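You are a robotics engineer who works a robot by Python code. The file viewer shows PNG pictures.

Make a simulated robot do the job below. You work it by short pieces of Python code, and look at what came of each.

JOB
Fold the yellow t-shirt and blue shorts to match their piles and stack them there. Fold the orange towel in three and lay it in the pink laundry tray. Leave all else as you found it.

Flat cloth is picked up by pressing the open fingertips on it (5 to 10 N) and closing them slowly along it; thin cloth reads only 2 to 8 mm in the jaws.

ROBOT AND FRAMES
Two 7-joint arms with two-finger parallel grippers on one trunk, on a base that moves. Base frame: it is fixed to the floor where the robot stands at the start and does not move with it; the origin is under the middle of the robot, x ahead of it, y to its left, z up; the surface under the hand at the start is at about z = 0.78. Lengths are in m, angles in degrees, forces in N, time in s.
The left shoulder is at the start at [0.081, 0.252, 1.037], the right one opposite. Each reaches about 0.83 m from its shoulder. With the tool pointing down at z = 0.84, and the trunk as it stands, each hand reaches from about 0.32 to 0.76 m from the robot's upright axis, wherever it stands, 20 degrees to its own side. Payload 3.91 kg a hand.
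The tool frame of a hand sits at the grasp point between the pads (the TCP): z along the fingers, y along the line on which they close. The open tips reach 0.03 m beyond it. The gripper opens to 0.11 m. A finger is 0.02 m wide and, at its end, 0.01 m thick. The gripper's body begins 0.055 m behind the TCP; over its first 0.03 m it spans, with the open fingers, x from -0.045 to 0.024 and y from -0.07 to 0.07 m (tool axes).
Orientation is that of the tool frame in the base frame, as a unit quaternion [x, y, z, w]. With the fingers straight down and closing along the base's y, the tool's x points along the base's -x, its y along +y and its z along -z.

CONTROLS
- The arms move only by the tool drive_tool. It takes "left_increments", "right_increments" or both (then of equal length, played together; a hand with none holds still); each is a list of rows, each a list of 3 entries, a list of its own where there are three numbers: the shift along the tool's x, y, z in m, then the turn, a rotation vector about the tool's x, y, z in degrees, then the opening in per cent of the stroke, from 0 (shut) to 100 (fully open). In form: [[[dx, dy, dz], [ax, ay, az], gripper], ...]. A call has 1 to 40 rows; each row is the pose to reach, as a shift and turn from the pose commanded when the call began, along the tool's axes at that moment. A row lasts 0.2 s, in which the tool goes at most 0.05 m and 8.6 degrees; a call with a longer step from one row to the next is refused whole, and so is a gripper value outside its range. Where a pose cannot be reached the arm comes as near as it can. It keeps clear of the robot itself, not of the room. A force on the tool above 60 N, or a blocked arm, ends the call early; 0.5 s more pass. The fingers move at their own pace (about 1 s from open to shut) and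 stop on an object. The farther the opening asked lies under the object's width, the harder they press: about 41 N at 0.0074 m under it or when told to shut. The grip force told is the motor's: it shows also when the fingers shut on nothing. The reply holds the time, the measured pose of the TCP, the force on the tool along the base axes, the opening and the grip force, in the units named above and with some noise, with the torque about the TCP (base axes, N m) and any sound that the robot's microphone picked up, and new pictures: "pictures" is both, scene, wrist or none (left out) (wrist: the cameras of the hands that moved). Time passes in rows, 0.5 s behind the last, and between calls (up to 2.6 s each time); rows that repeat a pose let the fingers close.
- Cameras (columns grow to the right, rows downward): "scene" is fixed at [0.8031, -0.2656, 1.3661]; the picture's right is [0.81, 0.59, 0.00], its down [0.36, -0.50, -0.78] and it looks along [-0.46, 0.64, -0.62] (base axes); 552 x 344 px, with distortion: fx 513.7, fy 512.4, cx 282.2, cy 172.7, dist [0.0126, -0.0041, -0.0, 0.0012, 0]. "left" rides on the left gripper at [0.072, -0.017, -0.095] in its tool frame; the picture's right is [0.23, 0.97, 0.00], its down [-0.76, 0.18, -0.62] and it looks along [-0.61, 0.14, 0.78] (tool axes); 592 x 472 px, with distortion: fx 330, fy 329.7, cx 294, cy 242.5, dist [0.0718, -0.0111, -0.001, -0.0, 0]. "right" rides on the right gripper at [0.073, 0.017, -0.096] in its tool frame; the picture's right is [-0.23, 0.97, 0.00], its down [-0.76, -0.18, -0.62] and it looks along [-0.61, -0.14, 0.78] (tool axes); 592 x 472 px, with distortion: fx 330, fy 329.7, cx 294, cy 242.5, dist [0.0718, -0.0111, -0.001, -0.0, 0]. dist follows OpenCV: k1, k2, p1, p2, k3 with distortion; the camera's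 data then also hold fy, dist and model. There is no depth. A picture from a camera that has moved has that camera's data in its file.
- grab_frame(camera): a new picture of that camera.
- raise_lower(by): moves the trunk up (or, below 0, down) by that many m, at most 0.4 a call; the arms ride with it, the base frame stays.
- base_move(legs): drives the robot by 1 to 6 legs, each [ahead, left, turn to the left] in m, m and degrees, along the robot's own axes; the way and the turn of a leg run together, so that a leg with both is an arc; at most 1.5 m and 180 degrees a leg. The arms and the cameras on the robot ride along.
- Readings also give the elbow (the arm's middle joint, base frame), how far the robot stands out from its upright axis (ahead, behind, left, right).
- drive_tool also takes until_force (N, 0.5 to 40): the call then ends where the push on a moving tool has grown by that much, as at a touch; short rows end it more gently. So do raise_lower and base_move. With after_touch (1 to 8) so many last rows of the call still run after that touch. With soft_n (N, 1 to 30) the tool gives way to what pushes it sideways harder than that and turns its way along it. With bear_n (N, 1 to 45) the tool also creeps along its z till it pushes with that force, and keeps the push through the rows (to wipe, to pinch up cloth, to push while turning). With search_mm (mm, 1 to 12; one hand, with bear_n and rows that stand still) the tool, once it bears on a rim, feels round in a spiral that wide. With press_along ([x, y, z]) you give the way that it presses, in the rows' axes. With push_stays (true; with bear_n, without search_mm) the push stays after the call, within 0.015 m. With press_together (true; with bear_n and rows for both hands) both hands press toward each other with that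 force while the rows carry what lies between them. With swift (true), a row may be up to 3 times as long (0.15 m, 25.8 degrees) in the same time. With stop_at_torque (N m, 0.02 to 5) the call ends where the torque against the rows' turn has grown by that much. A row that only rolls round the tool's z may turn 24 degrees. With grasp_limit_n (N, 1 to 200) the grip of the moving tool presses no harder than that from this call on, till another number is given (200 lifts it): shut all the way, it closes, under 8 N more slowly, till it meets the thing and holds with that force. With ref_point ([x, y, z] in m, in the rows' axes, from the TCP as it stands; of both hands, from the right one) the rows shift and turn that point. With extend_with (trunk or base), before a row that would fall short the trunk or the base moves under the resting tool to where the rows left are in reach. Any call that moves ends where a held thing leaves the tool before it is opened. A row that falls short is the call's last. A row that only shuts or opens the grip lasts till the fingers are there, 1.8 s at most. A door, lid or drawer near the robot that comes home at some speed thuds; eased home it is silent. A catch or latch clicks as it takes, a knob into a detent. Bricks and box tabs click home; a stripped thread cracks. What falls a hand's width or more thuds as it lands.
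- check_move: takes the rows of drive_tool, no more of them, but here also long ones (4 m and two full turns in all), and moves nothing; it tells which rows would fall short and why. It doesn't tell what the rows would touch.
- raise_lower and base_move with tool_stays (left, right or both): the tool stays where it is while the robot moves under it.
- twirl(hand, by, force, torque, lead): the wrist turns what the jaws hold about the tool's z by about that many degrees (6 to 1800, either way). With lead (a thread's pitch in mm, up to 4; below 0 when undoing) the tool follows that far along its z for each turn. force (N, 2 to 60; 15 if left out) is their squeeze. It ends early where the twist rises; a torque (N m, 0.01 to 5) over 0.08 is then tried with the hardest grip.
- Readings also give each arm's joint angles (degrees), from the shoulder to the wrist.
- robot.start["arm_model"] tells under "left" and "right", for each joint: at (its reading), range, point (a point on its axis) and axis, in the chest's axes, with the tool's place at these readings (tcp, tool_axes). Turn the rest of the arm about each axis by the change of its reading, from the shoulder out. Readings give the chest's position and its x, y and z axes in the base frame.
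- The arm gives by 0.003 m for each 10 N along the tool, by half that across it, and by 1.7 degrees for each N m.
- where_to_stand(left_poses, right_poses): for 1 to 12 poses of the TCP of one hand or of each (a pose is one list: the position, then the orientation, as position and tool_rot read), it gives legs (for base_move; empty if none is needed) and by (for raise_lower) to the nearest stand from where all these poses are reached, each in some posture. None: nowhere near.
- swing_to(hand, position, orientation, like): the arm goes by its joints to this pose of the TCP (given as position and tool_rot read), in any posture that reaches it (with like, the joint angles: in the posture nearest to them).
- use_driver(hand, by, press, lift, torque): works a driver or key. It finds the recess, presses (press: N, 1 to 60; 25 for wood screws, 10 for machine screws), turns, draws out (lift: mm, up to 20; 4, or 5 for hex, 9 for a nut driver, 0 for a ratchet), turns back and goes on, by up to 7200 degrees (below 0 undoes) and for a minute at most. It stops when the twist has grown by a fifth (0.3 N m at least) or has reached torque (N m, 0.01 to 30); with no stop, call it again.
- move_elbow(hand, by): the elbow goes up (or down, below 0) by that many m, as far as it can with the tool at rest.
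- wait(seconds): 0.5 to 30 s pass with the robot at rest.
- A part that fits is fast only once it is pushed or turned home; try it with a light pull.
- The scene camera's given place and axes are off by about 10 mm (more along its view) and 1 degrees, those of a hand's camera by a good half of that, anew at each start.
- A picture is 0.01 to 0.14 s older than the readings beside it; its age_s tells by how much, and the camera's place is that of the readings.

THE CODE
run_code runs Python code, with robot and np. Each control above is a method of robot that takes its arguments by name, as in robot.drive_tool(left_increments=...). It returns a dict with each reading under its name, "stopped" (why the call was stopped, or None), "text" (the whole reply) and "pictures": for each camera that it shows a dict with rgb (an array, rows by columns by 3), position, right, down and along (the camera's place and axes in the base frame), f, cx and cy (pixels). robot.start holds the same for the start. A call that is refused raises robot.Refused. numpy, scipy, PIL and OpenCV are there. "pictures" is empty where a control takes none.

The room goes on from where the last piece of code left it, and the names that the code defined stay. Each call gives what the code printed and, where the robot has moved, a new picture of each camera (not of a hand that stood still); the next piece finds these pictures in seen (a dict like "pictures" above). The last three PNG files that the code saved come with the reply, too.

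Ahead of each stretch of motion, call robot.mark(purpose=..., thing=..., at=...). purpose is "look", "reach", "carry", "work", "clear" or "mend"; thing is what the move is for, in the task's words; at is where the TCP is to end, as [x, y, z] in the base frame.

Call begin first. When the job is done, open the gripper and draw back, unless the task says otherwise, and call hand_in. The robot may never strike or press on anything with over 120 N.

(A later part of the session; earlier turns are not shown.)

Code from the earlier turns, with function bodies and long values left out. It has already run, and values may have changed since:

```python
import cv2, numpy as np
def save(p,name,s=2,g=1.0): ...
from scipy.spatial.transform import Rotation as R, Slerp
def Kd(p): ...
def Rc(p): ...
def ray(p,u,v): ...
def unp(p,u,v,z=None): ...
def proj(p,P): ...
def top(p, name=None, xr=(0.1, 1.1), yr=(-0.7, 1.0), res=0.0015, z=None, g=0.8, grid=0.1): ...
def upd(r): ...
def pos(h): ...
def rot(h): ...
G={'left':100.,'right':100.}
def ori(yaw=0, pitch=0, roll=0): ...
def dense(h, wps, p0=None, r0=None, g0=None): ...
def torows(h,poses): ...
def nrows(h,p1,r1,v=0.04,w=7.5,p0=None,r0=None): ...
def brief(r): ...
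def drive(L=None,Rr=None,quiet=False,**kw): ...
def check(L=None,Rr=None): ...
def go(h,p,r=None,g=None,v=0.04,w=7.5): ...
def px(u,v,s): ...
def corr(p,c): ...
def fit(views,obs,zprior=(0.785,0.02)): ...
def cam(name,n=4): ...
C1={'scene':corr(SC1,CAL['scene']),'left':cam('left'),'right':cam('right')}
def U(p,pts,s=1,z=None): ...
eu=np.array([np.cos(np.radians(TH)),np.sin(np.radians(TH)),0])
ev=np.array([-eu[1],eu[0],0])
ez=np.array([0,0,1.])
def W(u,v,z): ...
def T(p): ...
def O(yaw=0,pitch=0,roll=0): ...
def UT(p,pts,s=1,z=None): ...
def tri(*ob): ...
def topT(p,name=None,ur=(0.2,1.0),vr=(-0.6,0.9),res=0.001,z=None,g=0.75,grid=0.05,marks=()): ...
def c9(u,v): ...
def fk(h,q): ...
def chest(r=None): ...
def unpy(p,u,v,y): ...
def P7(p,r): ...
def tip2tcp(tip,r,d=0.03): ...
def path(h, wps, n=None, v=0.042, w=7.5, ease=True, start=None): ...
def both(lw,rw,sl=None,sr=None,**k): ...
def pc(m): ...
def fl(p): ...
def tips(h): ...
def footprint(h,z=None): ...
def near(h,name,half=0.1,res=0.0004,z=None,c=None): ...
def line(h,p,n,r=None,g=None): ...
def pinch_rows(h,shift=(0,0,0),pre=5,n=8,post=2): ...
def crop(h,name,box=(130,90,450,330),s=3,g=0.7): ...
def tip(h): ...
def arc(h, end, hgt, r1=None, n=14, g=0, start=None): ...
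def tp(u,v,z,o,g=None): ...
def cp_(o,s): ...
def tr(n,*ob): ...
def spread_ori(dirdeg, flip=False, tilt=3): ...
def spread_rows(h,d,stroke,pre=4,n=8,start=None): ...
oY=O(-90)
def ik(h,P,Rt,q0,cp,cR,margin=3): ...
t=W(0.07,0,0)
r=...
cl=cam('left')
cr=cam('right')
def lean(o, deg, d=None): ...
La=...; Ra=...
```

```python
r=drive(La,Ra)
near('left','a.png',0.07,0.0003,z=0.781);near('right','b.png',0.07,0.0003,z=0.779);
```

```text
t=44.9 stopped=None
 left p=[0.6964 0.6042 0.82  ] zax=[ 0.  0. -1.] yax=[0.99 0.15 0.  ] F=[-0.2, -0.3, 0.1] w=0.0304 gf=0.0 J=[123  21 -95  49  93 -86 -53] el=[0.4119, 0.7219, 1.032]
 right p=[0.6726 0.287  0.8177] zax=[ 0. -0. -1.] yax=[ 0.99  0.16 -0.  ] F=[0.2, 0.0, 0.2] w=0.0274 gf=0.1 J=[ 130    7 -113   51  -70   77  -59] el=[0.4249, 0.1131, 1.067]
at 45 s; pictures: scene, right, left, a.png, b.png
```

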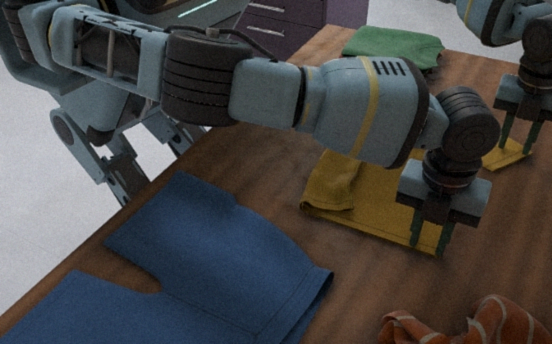

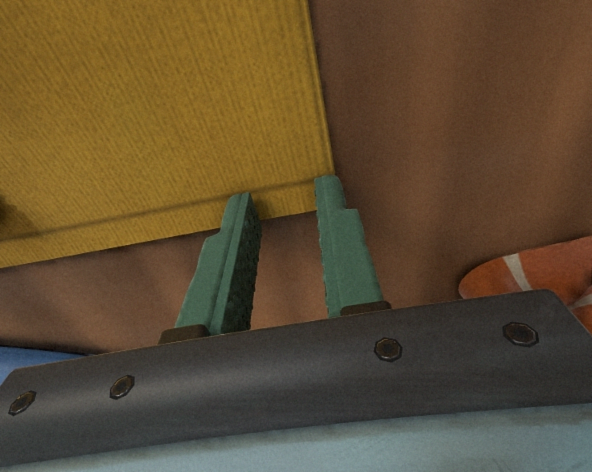

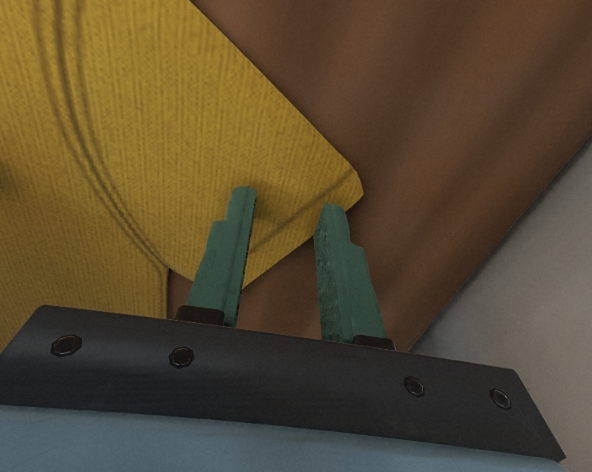

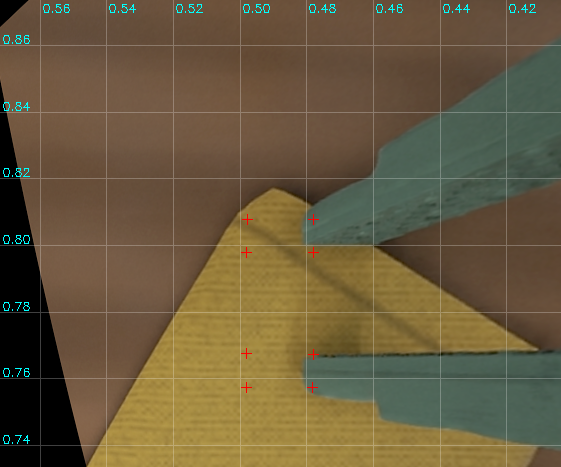

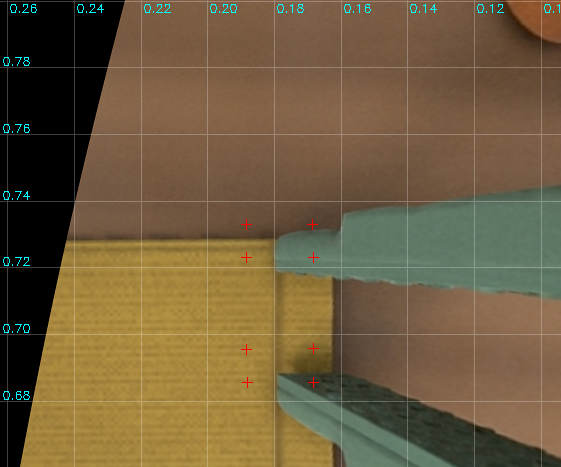

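```python
def pinch2(h,dz,shift=(0,0,0),pre=4,n=6,post=2,d0=(0,0,0)):
    p=pos(h)-ez*dz+np.array(d0);r=rot(h);g=G[h]
    return dense(h,[(p,r,g,2)])+[(p,r,g)]*pre+dense(h,[(p+np.array(shift),r,0,n)],p0=p)+[(p+np.array(shift),r,0)]*post
r=drive(pinch2('left',0.007,-0.012*eu),pinch2('right',0.007,-0.012*eu),bear_n=7)
crop('left','a.png');crop('right','b.png')
```

```text
t=48.0 stopped=None
 left p=[0.6845 0.6017 0.8115] zax=[ 0.01 -0.   -1.  ] yax=[0.99 0.16 0.01] F=[1.7, -0.3, 5.2] w=0.0025 gf=41.3 J=[122  24 -94  56  91 -84 -49] el=[0.407, 0.7381, 1.0281]
 right p=[0.6615 0.2849 0.8109] zax=[ 0.  0. -1.] yax=[0.99 0.16 0.  ] F=[1.9, 0.0, 6.9] w=0.0035 gf=41.4 J=[ 130   10 -114   57  -71   75  -56] el=[0.4239, 0.1001, 1.068]
at 48 s; pictures: scene, right, left, a.png, b.png
```

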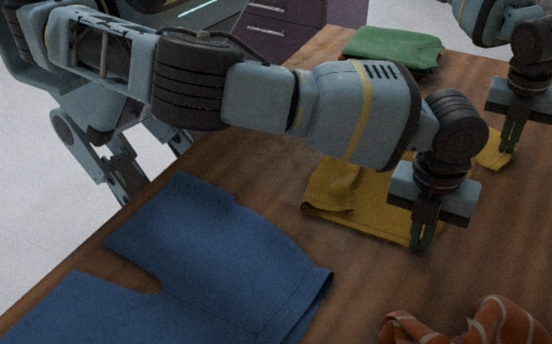

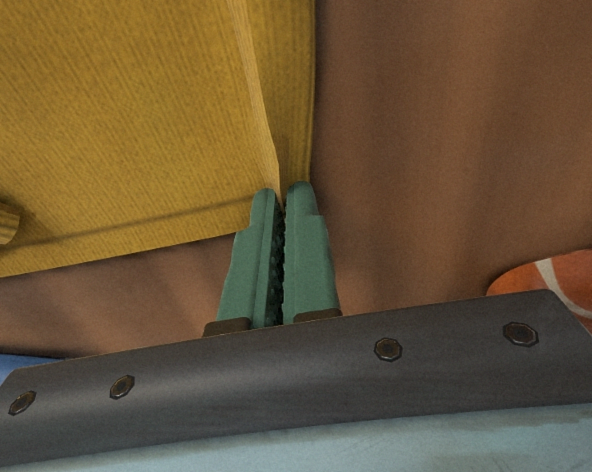

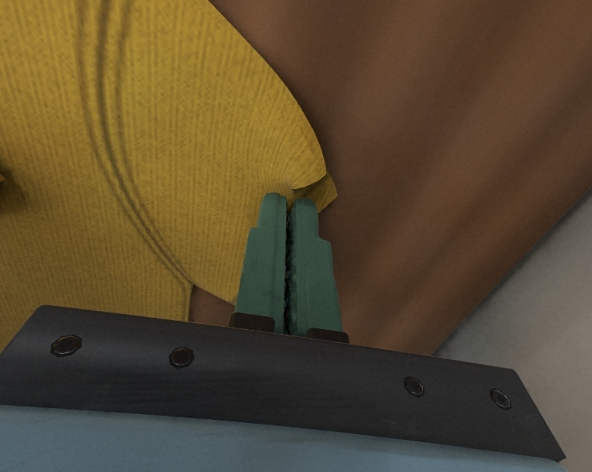

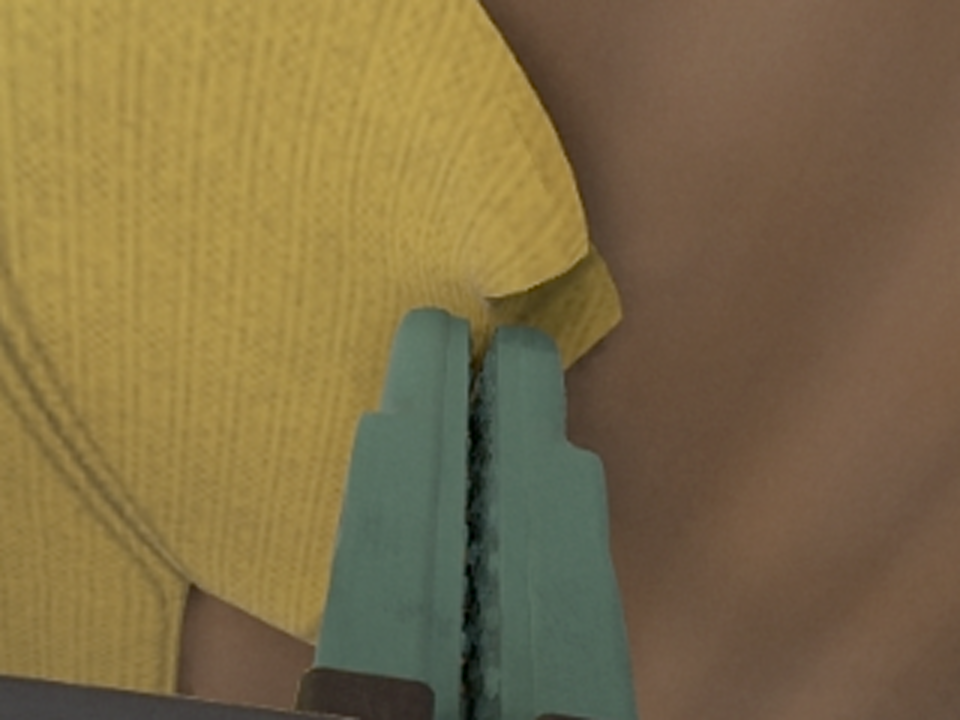

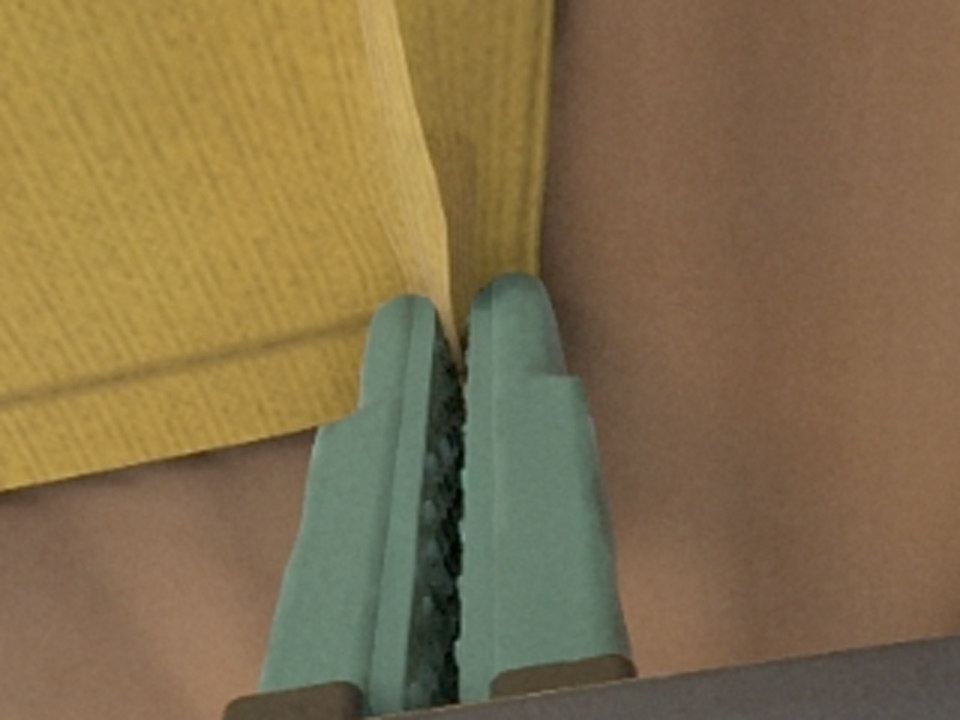

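```python
Lb=arc('left',W(0.548,0.488,0.812),0.085,lean(oY,35));Rb=arc('right',W(0.618,0.178,0.802),0.024,lean(oY,45))
rr=check(Lb,Rb)
if 'every row' in rr['text']:
    robot.mark(purpose='work',thing='yellow t-shirt, fold far side in',at=fl(Lb[-1][0]))
    r=drive(Lb,Rb)
    c=cam('scene');save(c['rgb'][40:290,200:552],'a.png',4,0.7)
    topT(cam('left'),'b.png',ur=(0.42,0.76),vr=(0.3,0.66),res=0.0005,grid=0.02,z=0.788,marks=footprint('left'));
    topT(cam('right'),'c.png',ur=(0.42,0.76),vr=(0.05,0.36),res=0.0005,grid=0.02,z=0.788,marks=footprint('right'));
```

```text
every row is in reach
t=51.2 stopped=None
 left p=[0.4481 0.5658 0.8357] zax=[ 0.56  0.09 -0.82] yax=[0.82 0.12 0.57] F=[-0.2, -0.3, 0.3] w=0.0025 gf=41.1 J=[ 126   46 -104  142   48  -91   17] el=[0.341, 0.8531, 1.0449]
 right p=[0.5602 0.2693 0.8197] zax=[ 0.7   0.11 -0.71] yax=[0.7  0.11 0.71] F=[0.9, -1.0, -0.5] w=0.0032 gf=40.5 J=[ 141   29 -126  121 -143   61   16] el=[0.3861, -0.0132, 1.113]
at 53 s; pictures: scene, right, left, a.png, b.png, c.png
```

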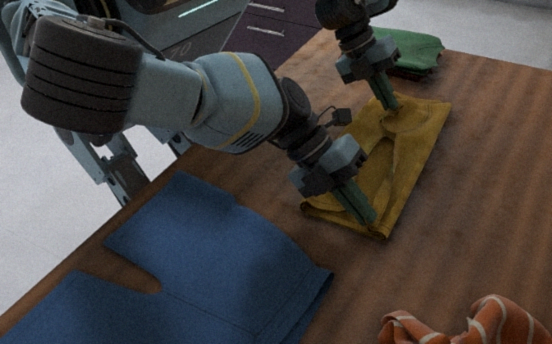

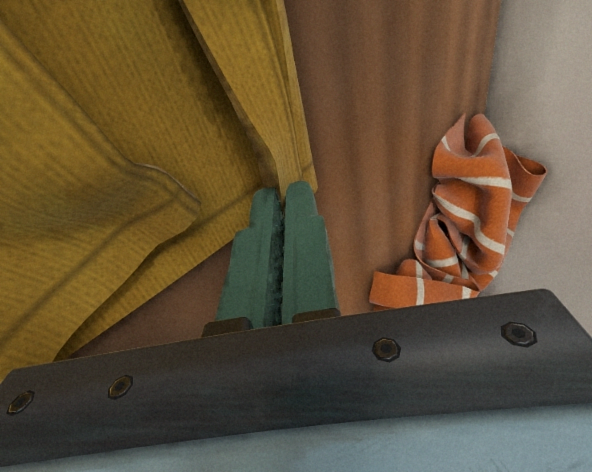

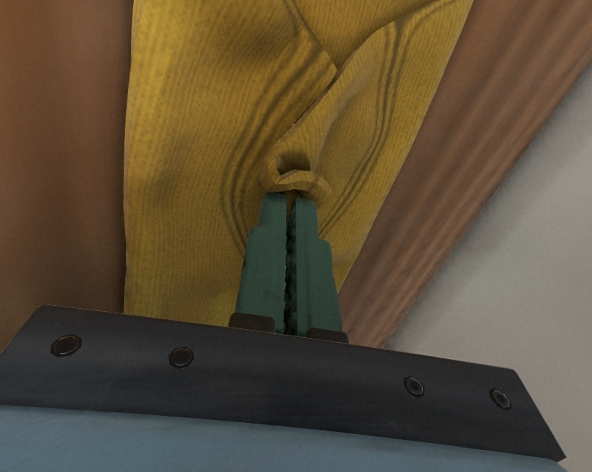

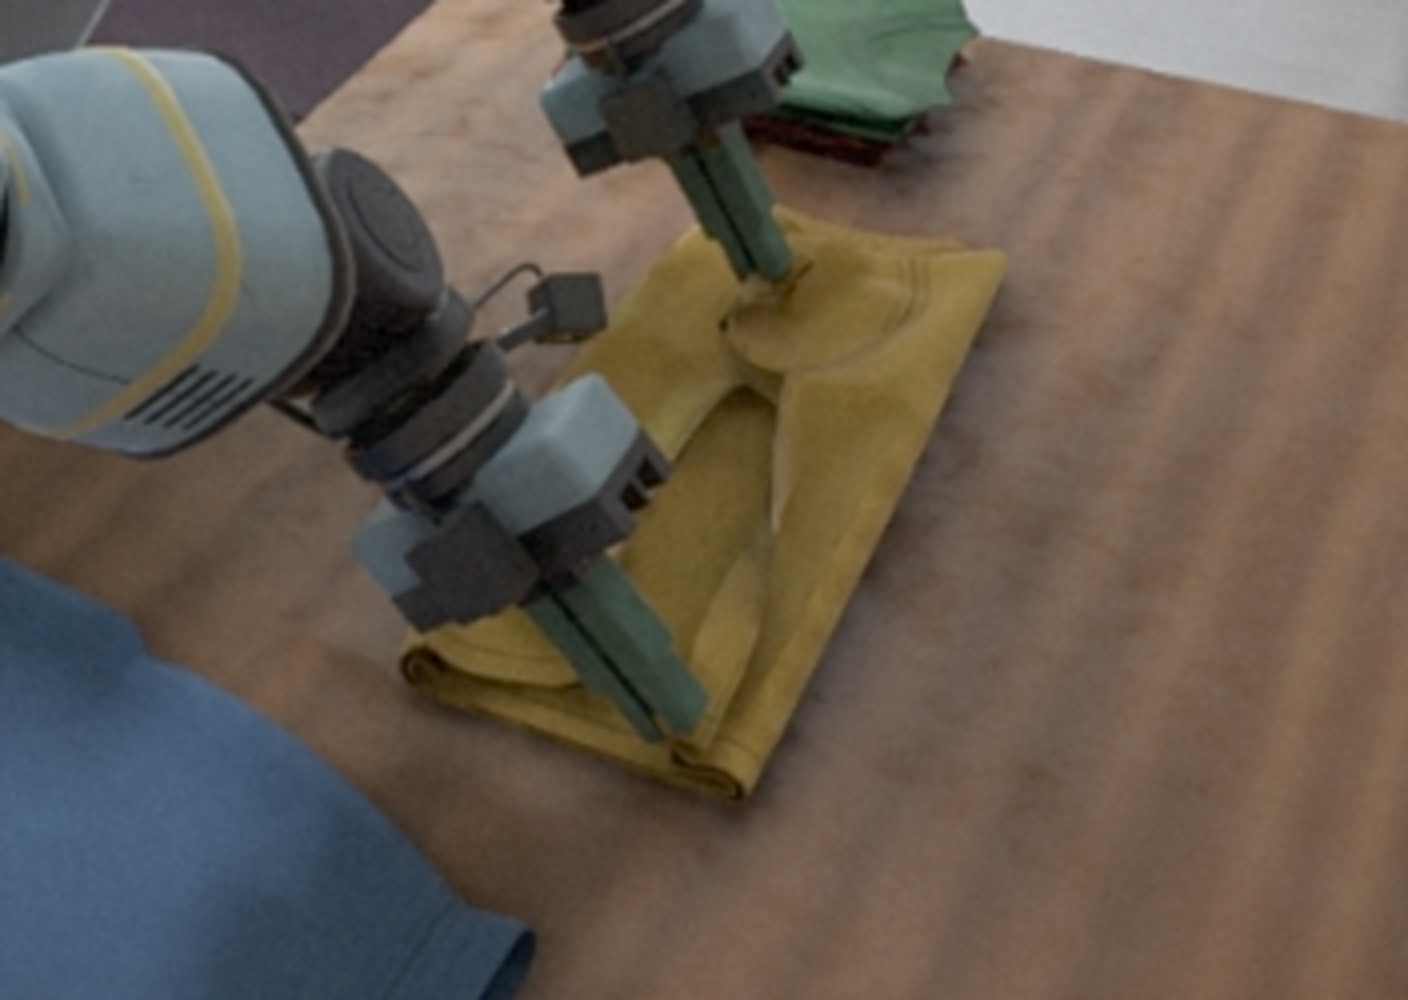

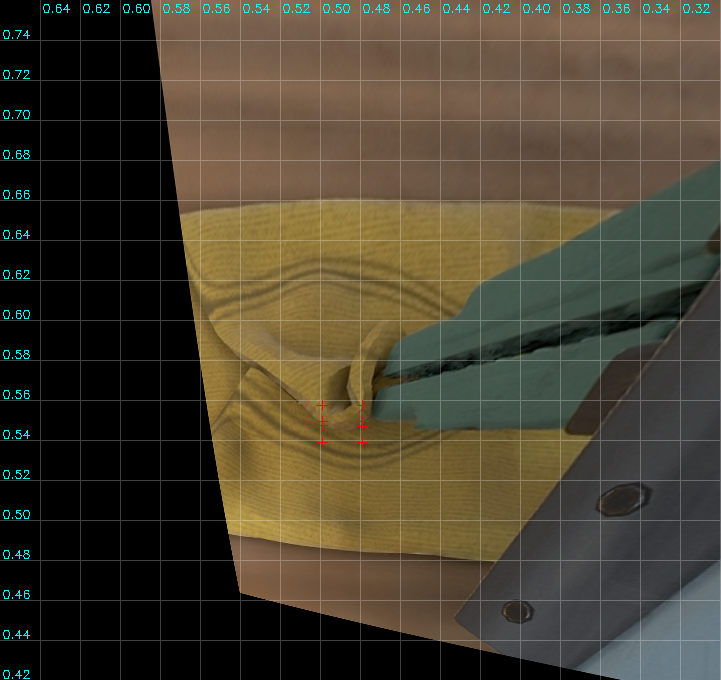

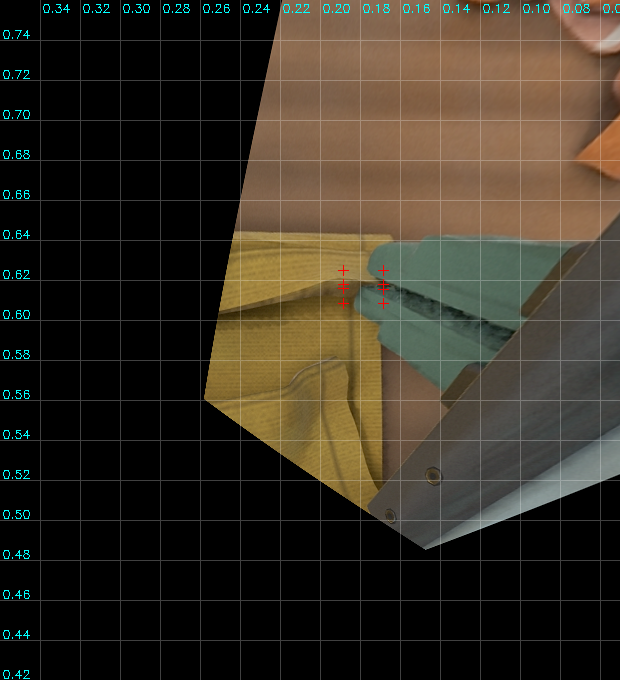

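```python
La=dense('left',[tp(0.536,0.488,0.804,lean(oY,33),0)+(2,),tp(0.534,0.488,0.808,lean(oY,30),pc(.02))+(3,),tp(0.53,0.49,0.85,lean(oY,20),pc(.02))+(2,),tp(0.60,0.51,0.875,oY,0)+(3,)])
Ra=dense('right',[tp(0.618,0.178,0.800,lean(oY,45),0)+(2,),tp(0.617,0.178,0.806,lean(oY,42),pc(.02))+(3,),tp(0.60,0.178,0.845,lean(oY,25),pc(.02))+(2,),tp(0.66,0.20,0.865,lean(oY,4),0)+(3,)])
rr=check(La,Ra)
if 'every row' in rr['text']:
    robot.mark(purpose='clear',thing='yellow t-shirt',at=fl(La[-1][0]))
    r=drive(La,Ra)
    cs=cam('scene',6);cl=cam('left');cr=cam('right');save(cs['rgb'][60:260,280:480],'a.png',6,0.6)
    topT(cl,'b.png',ur=(0.44,0.72),vr=(0.34,0.66),res=0.0004,grid=0.02,z=0.795);
    topT(cr,'c.png',ur=(0.44,0.72),vr=(0.08,0.36),res=0.0004,grid=0.02,z=0.79);
```

```text
every row is in reach
t=58.3 stopped=None
 left p=[0.5126 0.5982 0.905 ] zax=[-0.01 -0.   -1.  ] yax=[ 0.99  0.16 -0.01] F=[-0.2, -0.2, 0.0] w=0.0000 gf=31.3 J=[133  46 -92 107  98 -92 -20] el=[0.3389, 0.8519, 1.0791]
 right p=[0.6194 0.3007 0.8948] zax=[ 0.07  0.01 -1.  ] yax=[0.99 0.15 0.07] F=[0.1, 0.2, -0.3] w=0.0000 gf=31.2 J=[ 142   15 -112   75  -71   76  -44] el=[0.407, 0.068, 1.1329]
at 58 s; pictures: scene, right, left, a.png, b.png, c.png
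```

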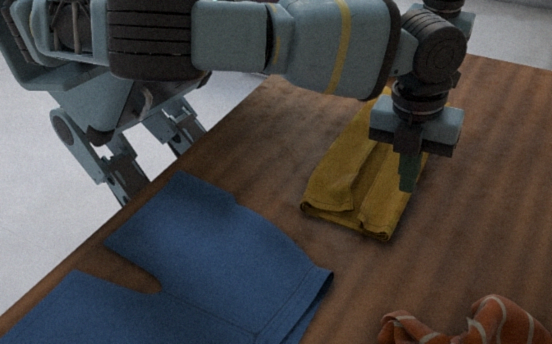

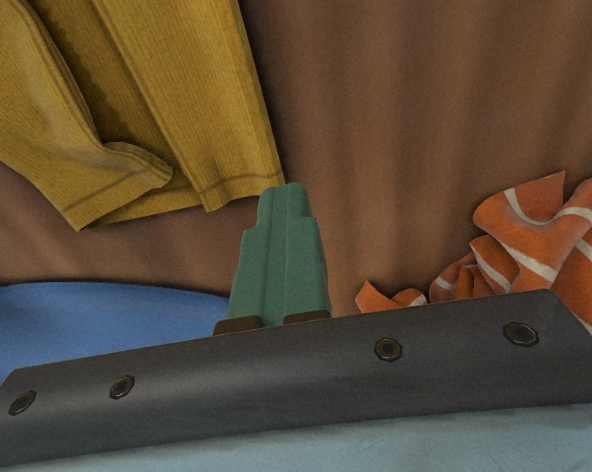

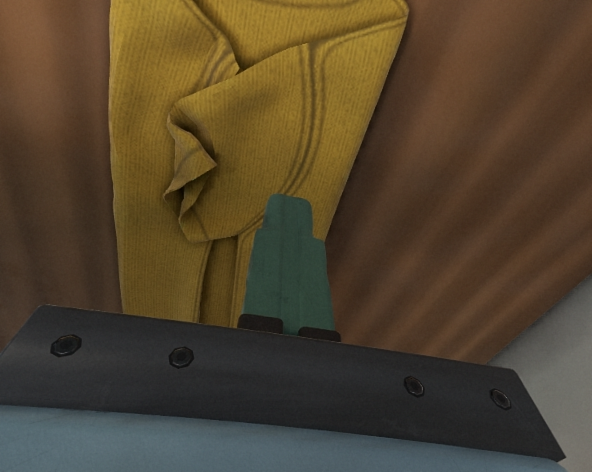

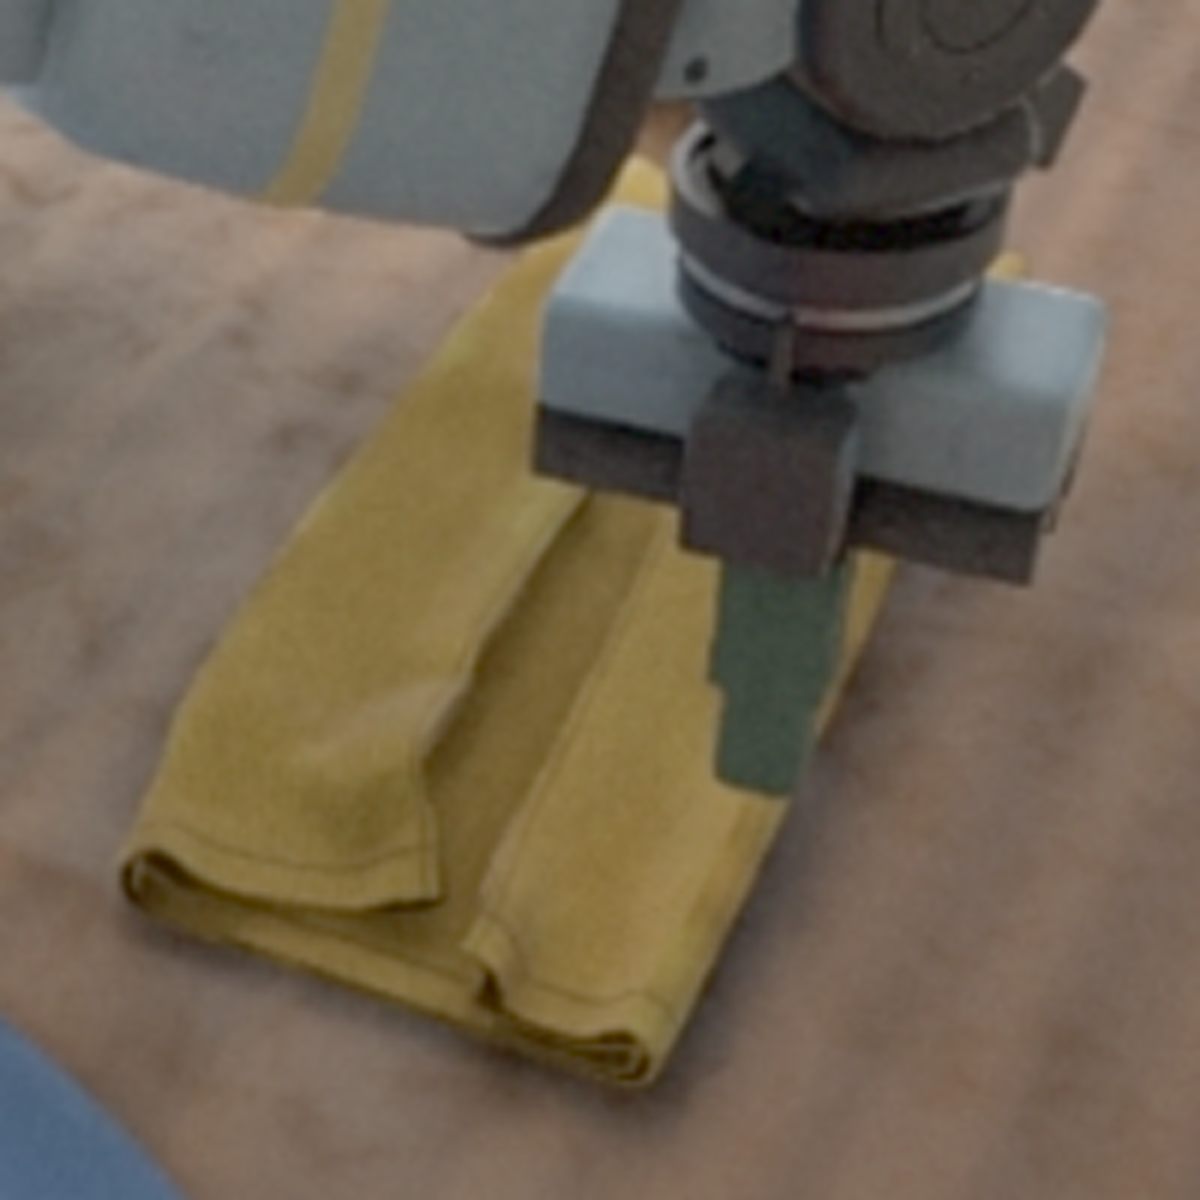

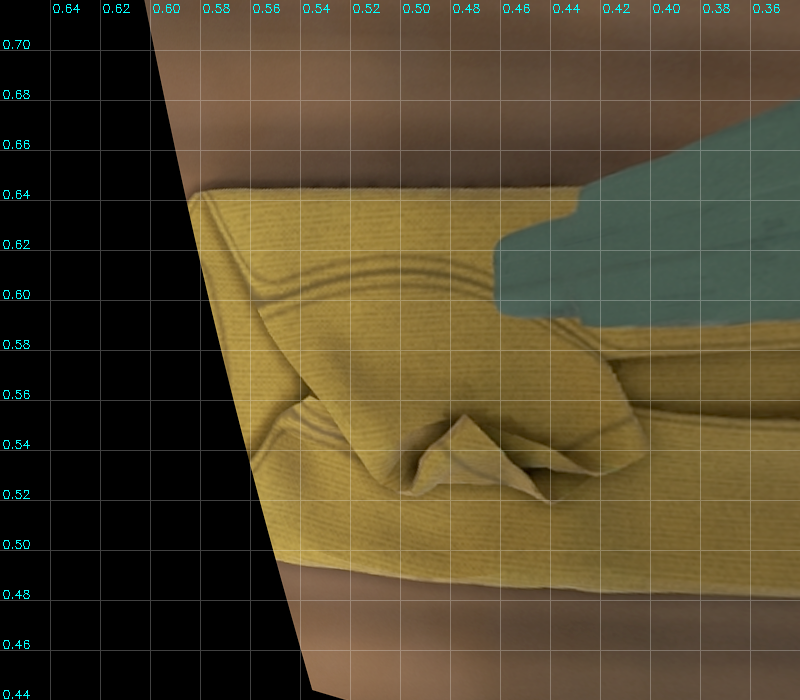

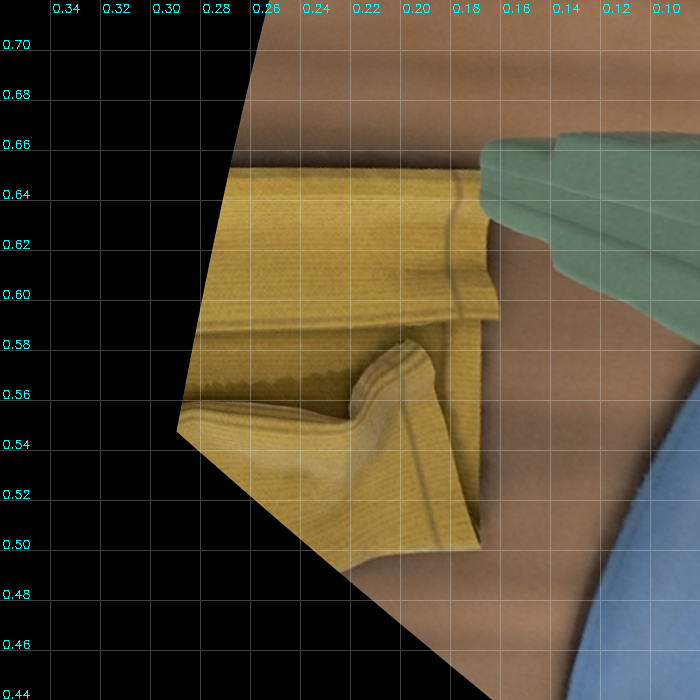

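```python
oL,dL=spread_ori(180,True)
La=path('left',[tp(0.582,0.482,0.82,oL,0),tp(0.574,0.478,0.795,oL,0)],v=0.03)
robot.mark(purpose='work',thing='yellow t-shirt, smooth the sleeve tip',at=fl(tip2tcp(W(0.53,0.478,0.79),oL)))
r=drive(La,quiet=True)
Ls=(tip2tcp(W(0.572,0.478,0.790),oL),oL)
r=drive(dense('left',[(Ls[0],oL,0,1)])+spread_rows('left',dL,.085,3,7,Ls),bear_n=3)
topT(cam('left'),'b.png',ur=(0.44,0.72),vr=(0.34,0.66),res=0.0004,grid=0.02,z=0.792);
```

```text
t=62.2 stopped=None
 left p=[0.45   0.5553 0.8192] zax=[-0.05 -0.01 -1.  ] yax=[ 0.99  0.15 -0.05] F=[0.9, 0.0, 1.2] w=0.0846 gf=0.0 J=[124  44 -96 119  90 -85  -7] el=[0.349, 0.8428, 1.0399]
 right p=[0.6194 0.3005 0.8948] zax=[ 0.07  0.01 -1.  ] yax=[0.99 0.15 0.07] F=[0.4, 0.1, 0.0] w=0.0000 gf=32.1 J=[ 142   15 -112   75  -71   76  -44] el=[0.407, 0.069, 1.135]
at 62 s; pictures: scene, left, b.png
```

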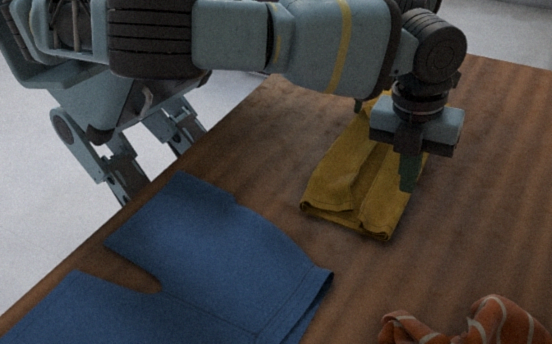

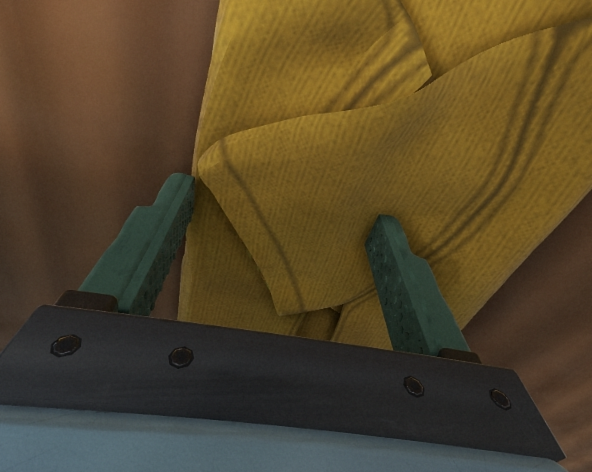

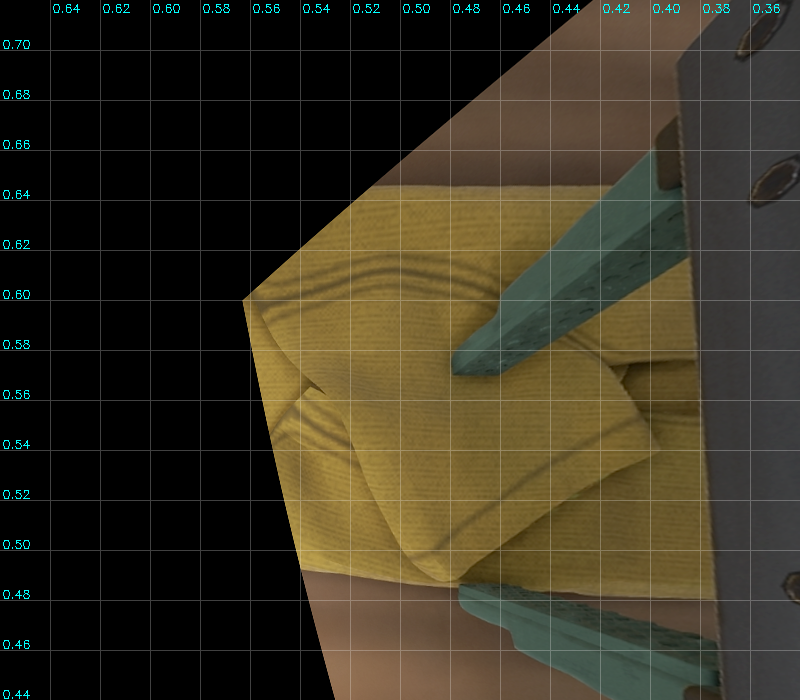

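```python
for la,lb in[(-12,12),(-15,18)]:
    oL=O(0,la);oR=O(0,lb)
    n=18
    La=path('left',[(pos('left')+ez*0.04,None,None),tp(0.63,0.58,0.88,O(-30,la),pc(.04)),tp(0.632,0.562,0.83,oL,pc(.028))],n=n)
    Ra=path('right',[tp(0.55,0.30,0.88,O(-45,lb/2),pc(.02)),tp(0.50,0.54,0.87,oR,pc(.028)),tp(0.510,0.570,0.83,oR)],n=n)
    Lb=line('left',None,1)
    Lb=dense('left',[tp(0.632,0.56,0.782,oL)+(2,)],*La[-1]);Rb=dense('right',[tp(0.511,0.57,0.782,oR)+(2,)],*Ra[-1])
    L2,R2=both([tp(0.632,0.44,0.93,lean(oL,10,ev))],[tp(0.511,0.45,0.93,lean(oR,10,ev))],sl=Lb[-1],sr=Rb[-1])
    check(La+Lb+L2,Ra+Rb+R2)
```

```text
right hand would fall short: row 14, 15, 16, 17, 18, 19, 20, 21, 22 (row 14: the arm would meet the robot's body; short by 0.034 m and 6.0 degrees; the last pose is in reach with the trunk moved by 0.1 m; with extend_with the robot looks for a place from which the rows are in reach)
right hand would fall short: row 14, 15, 16, 17, 18, 19, 20, 21, 22 (row 14: the arm would meet the robot's body; short by 0.034 m and 6.0 degrees; another posture of the arm reaches the last pose; with extend_with the robot looks for a place from which the rows are in reach)
at 62 s; pictures: scene
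```

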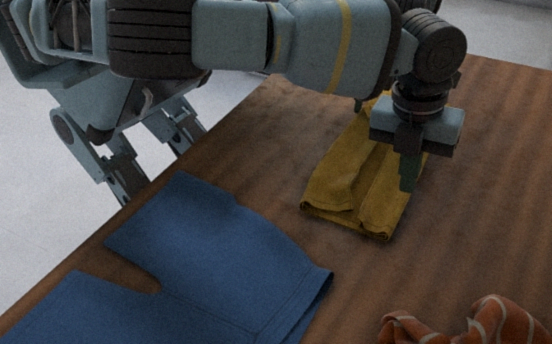

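```python
import time
for dv in(0.12,0.16):
  for la,lb in[(-14,12)]:
    oL=O(0,la);oR=O(0,lb)
    n=16
    La=path('left',[(pos('left')+ez*0.04,None,None),tp(0.63,0.57-dv,0.87,O(-40,la),pc(.04)),tp(0.632,0.562-dv,0.86,oL,pc(.028))],n=n)
    Ra=path('right',[tp(0.52,0.27,0.88,O(-45,lb/2),pc(.02)),tp(0.510,0.570-dv,0.86,oR,pc(.028))],n=n)
    Lb=dense('left',[tp(0.632,0.56-dv,0.782,oL)+(2,)],*La[-1]);Rb=dense('right',[tp(0.511,0.57-dv,0.782,oR)+(2,)],*Ra[-1])
    L2,R2=both([tp(0.632,0.40-dv,0.95,lean(oL,10,ev))],[tp(0.511,0.41-dv,0.95,lean(oR,10,ev))],sl=Lb[-1],sr=Rb[-1])
    print(dv);check(La+Lb+L2,Ra+Rb+R2)
```

```text
0.12
every row is in reach
0.16
left hand would fall short: row 23, 24 (row 23: the arm would meet the robot's body; short by 0.01 m and 0.0 degrees; no clear posture reaches the last pose from here; it does with the base 0.071 m ahead and -0.071 to the left; with extend_with the robot looks for a place from which the rows are in reach)
at 62 s; pictures: scene
```

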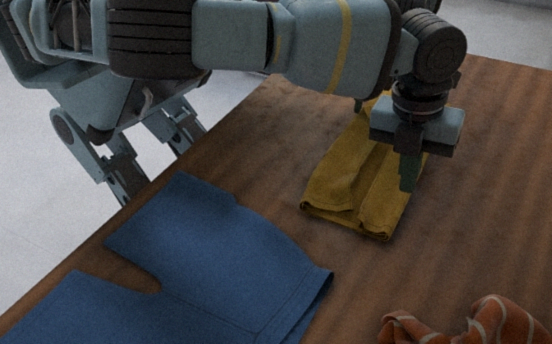

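```python
La=path('left',[(pos('left')+ez*0.04,None,None),(W(0.52,0.62,0.98),O(-100),pc(.04))],n=12)
Ra=path('right',[(W(0.62,0.36,0.90),O(-9),pc(.028))],n=12)
rr=check(La,Ra)
if 'every row' in rr['text']:
    robot.mark(purpose='reach',thing='yellow t-shirt, collar',at=fl(W(0.567,0.578,0.81)))
    r=drive(La,Ra,quiet=True)
    t=W(0,0.07,0)
    r=upd(robot.base_move(legs=[[float(t[0]),float(t[1]),8.6]]));brief(r);print(r['robot x, y, heading'],T([*r['robot x, y, heading'][:2],0]),T(pos('left')),T(pos('right')))
    topT(cam('left'),'b.png',ur=(0.40,0.72),vr=(0.1,0.7),res=0.0005,grid=0.02,z=0.783);
```

```text
every row is in reach
t=67.1 stopped=None
 left p=[0.3483 0.8191 0.9789] zax=[-0. -0. -1.] yax=[ 0.99  0.14 -0.  ] F=[-0.1, -0.2, 0.1] w=0.0396 gf=0.1 J=[ 140   68  -84  124  108 -104  -33] el=[0.134, 1.0241, 1.0841]
 right p=[0.522  0.6004 0.8998] zax=[ 0. -0. -1.] yax=[-0.16  0.99 -0.  ] F=[0.2, 0.1, 0.0] w=0.0292 gf=0.1 J=[ 138   -4 -102   67  -72   84 -112] el=[0.423, 0.3089, 1.112]
[-0.0091, 0.4479, 8.9] [0.06107903 0.44380916 0.        ] [0.47214732 0.7545294  0.9789    ] [0.60949657 0.51134929 0.8998    ]
at 67 s; pictures: scene, right, left, b.png
```

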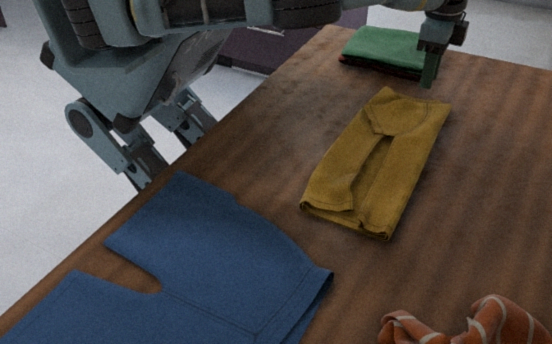

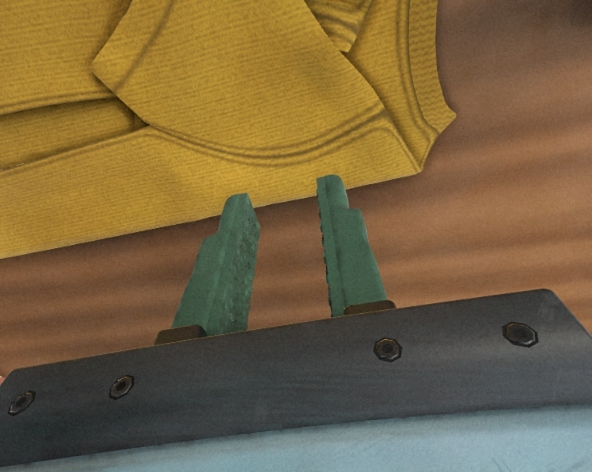

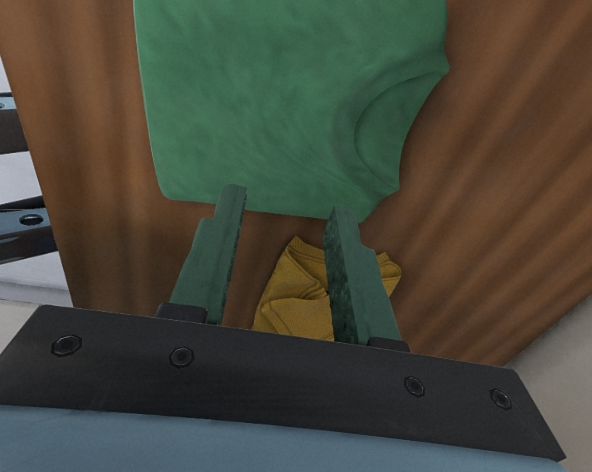

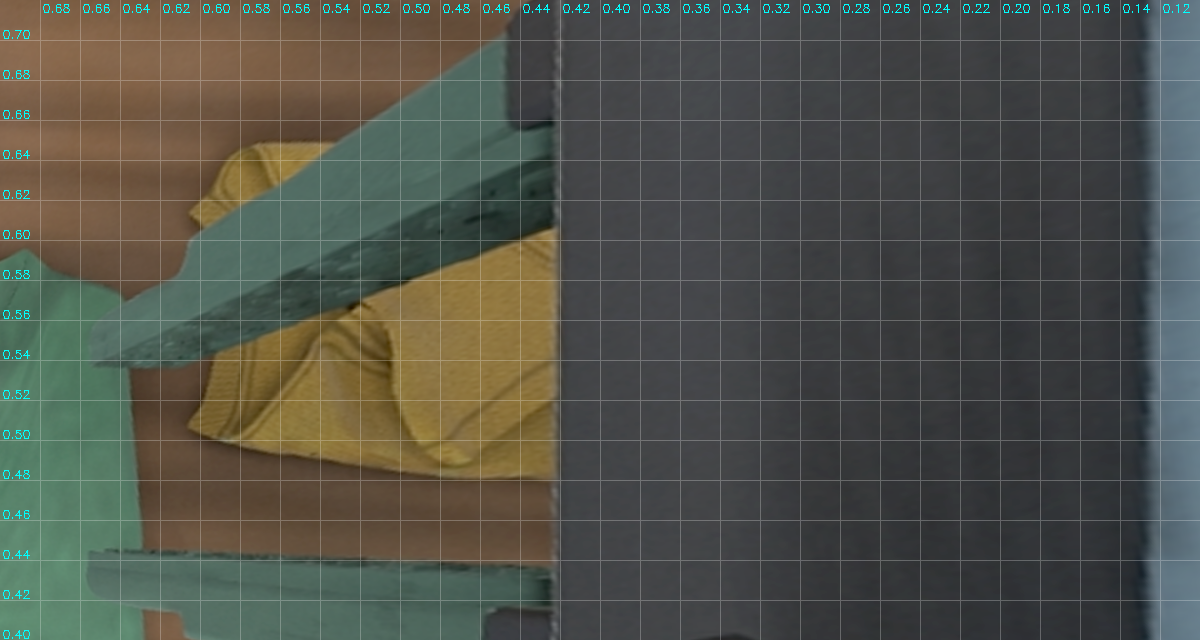

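```python
cl=cam('left');cr=cam('right');cs=cam('scene',6);PILE=cl
topT(cr,'a.png',ur=(0.48,0.70),vr=(0.38,0.66),res=0.0004,grid=0.02,z=0.782);
topT(cl,'b.png',ur=(0.33,0.65),vr=(0.60,0.88),res=0.0004,grid=0.02,z=0.812);
topT(cs,'c.png',ur=(0.44,0.72),vr=(0.12,0.66),res=0.0005,grid=0.02,z=0.781);
for n,a,b in [('collar R',(398,191),px(641,546,2)),('near R',(163,197),px(586,207,2)),('sh R',(361,222),px(583,520,2))]: tr(n,(cl,a),(C1['left'],b))
```

```text
collar R [0.581 0.702 0.822] [np.float64(3.9), np.float64(2.6)]
near R [0.381 0.654 0.827] [np.float64(5.9), np.float64(5.1)]
sh R [0.562 0.664 0.823] [np.float64(5.0), np.float64(3.7)]
at 67 s; pictures: a.png, b.png, c.png
```

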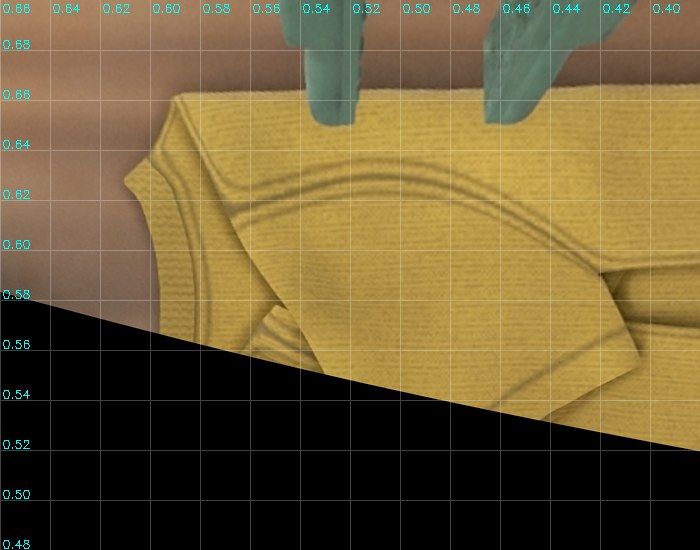

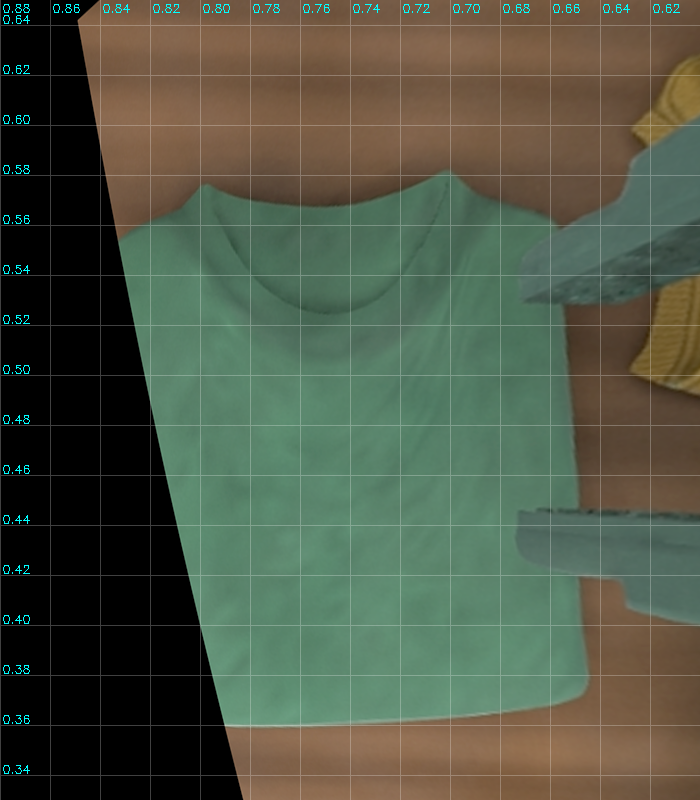

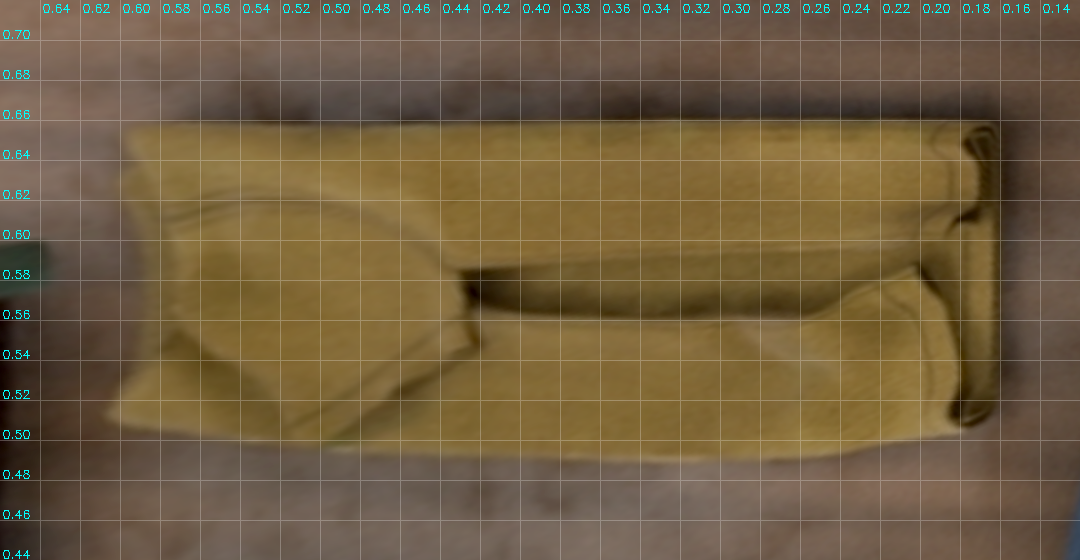

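```python
oR=O()
Ra=path('right',[tp(0.585,0.572,0.825,oR,pc(.025)),tp(0.583,0.5775,0.79,oR)],v=0.03)
Rb=arc('right',W(0.58,0.20,0.808),0.135,lean(oR,50,ev),n=18,start=(W(0.583,0.567,0.78),oR))
rr=check(None,Ra+Rb)
if 'every row' in rr['text']:
    r=drive(None,Ra)
    near('right','b.png',0.07,0.0003,z=0.779);
```

```text
every row is in reach
t=68.4 stopped=None
 left p=[0.3482 0.8191 0.9792] zax=[-0. -0. -1.] yax=[ 0.99  0.14 -0.  ] F=[-0.2, -0.4, 0.3] w=0.0396 gf=0.0 J=[ 140   68  -84  123  108 -104  -33] el=[0.134, 1.0241, 1.0841]
 right p=[0.4853 0.6623 0.8198] zax=[ 0. -0. -1.] yax=[-0.16  0.99 -0.  ] F=[0.2, -0.2, 0.0] w=0.0262 gf=0.0 J=[ 126  -14 -100   59  -83   83 -108] el=[0.408, 0.3659, 1.0461]
at 68 s; pictures: scene, right, b.png
```

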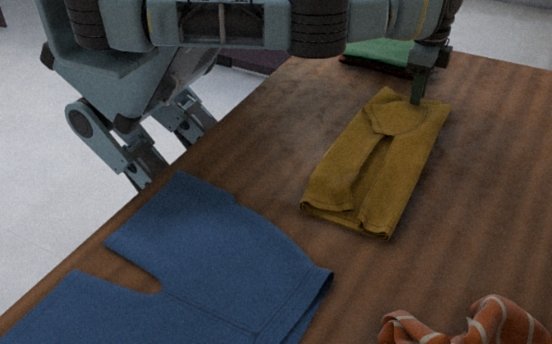

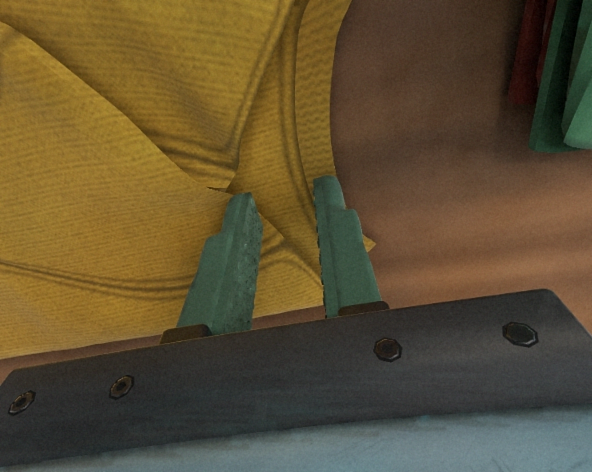

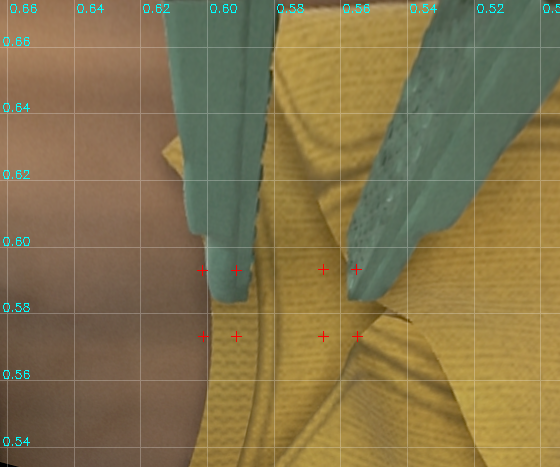

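```python
r=drive(None,pinch2('right',0.009,-0.010*ev,d0=0.002*ev+0.001*eu),bear_n=7)
crop('right','b.png')
```

```text
t=71.5 stopped=None
 left p=[0.3478 0.8191 0.9792] zax=[-0. -0. -1.] yax=[ 0.99  0.14 -0.  ] F=[-0.5, 0.1, 0.0] w=0.0396 gf=0.1 J=[ 140   68  -84  123  108 -104  -33] el=[0.134, 1.0241, 1.0841]
 right p=[0.4875 0.6555 0.8111] zax=[ 0.  0. -1.] yax=[-0.15  0.99 -0.  ] F=[-0.5, 1.1, 6.6] w=0.0000 gf=19.8 J=[ 125  -12 -100   61  -84   82 -107] el=[0.412, 0.3589, 1.041]
at 71 s; pictures: scene, right, b.png
```

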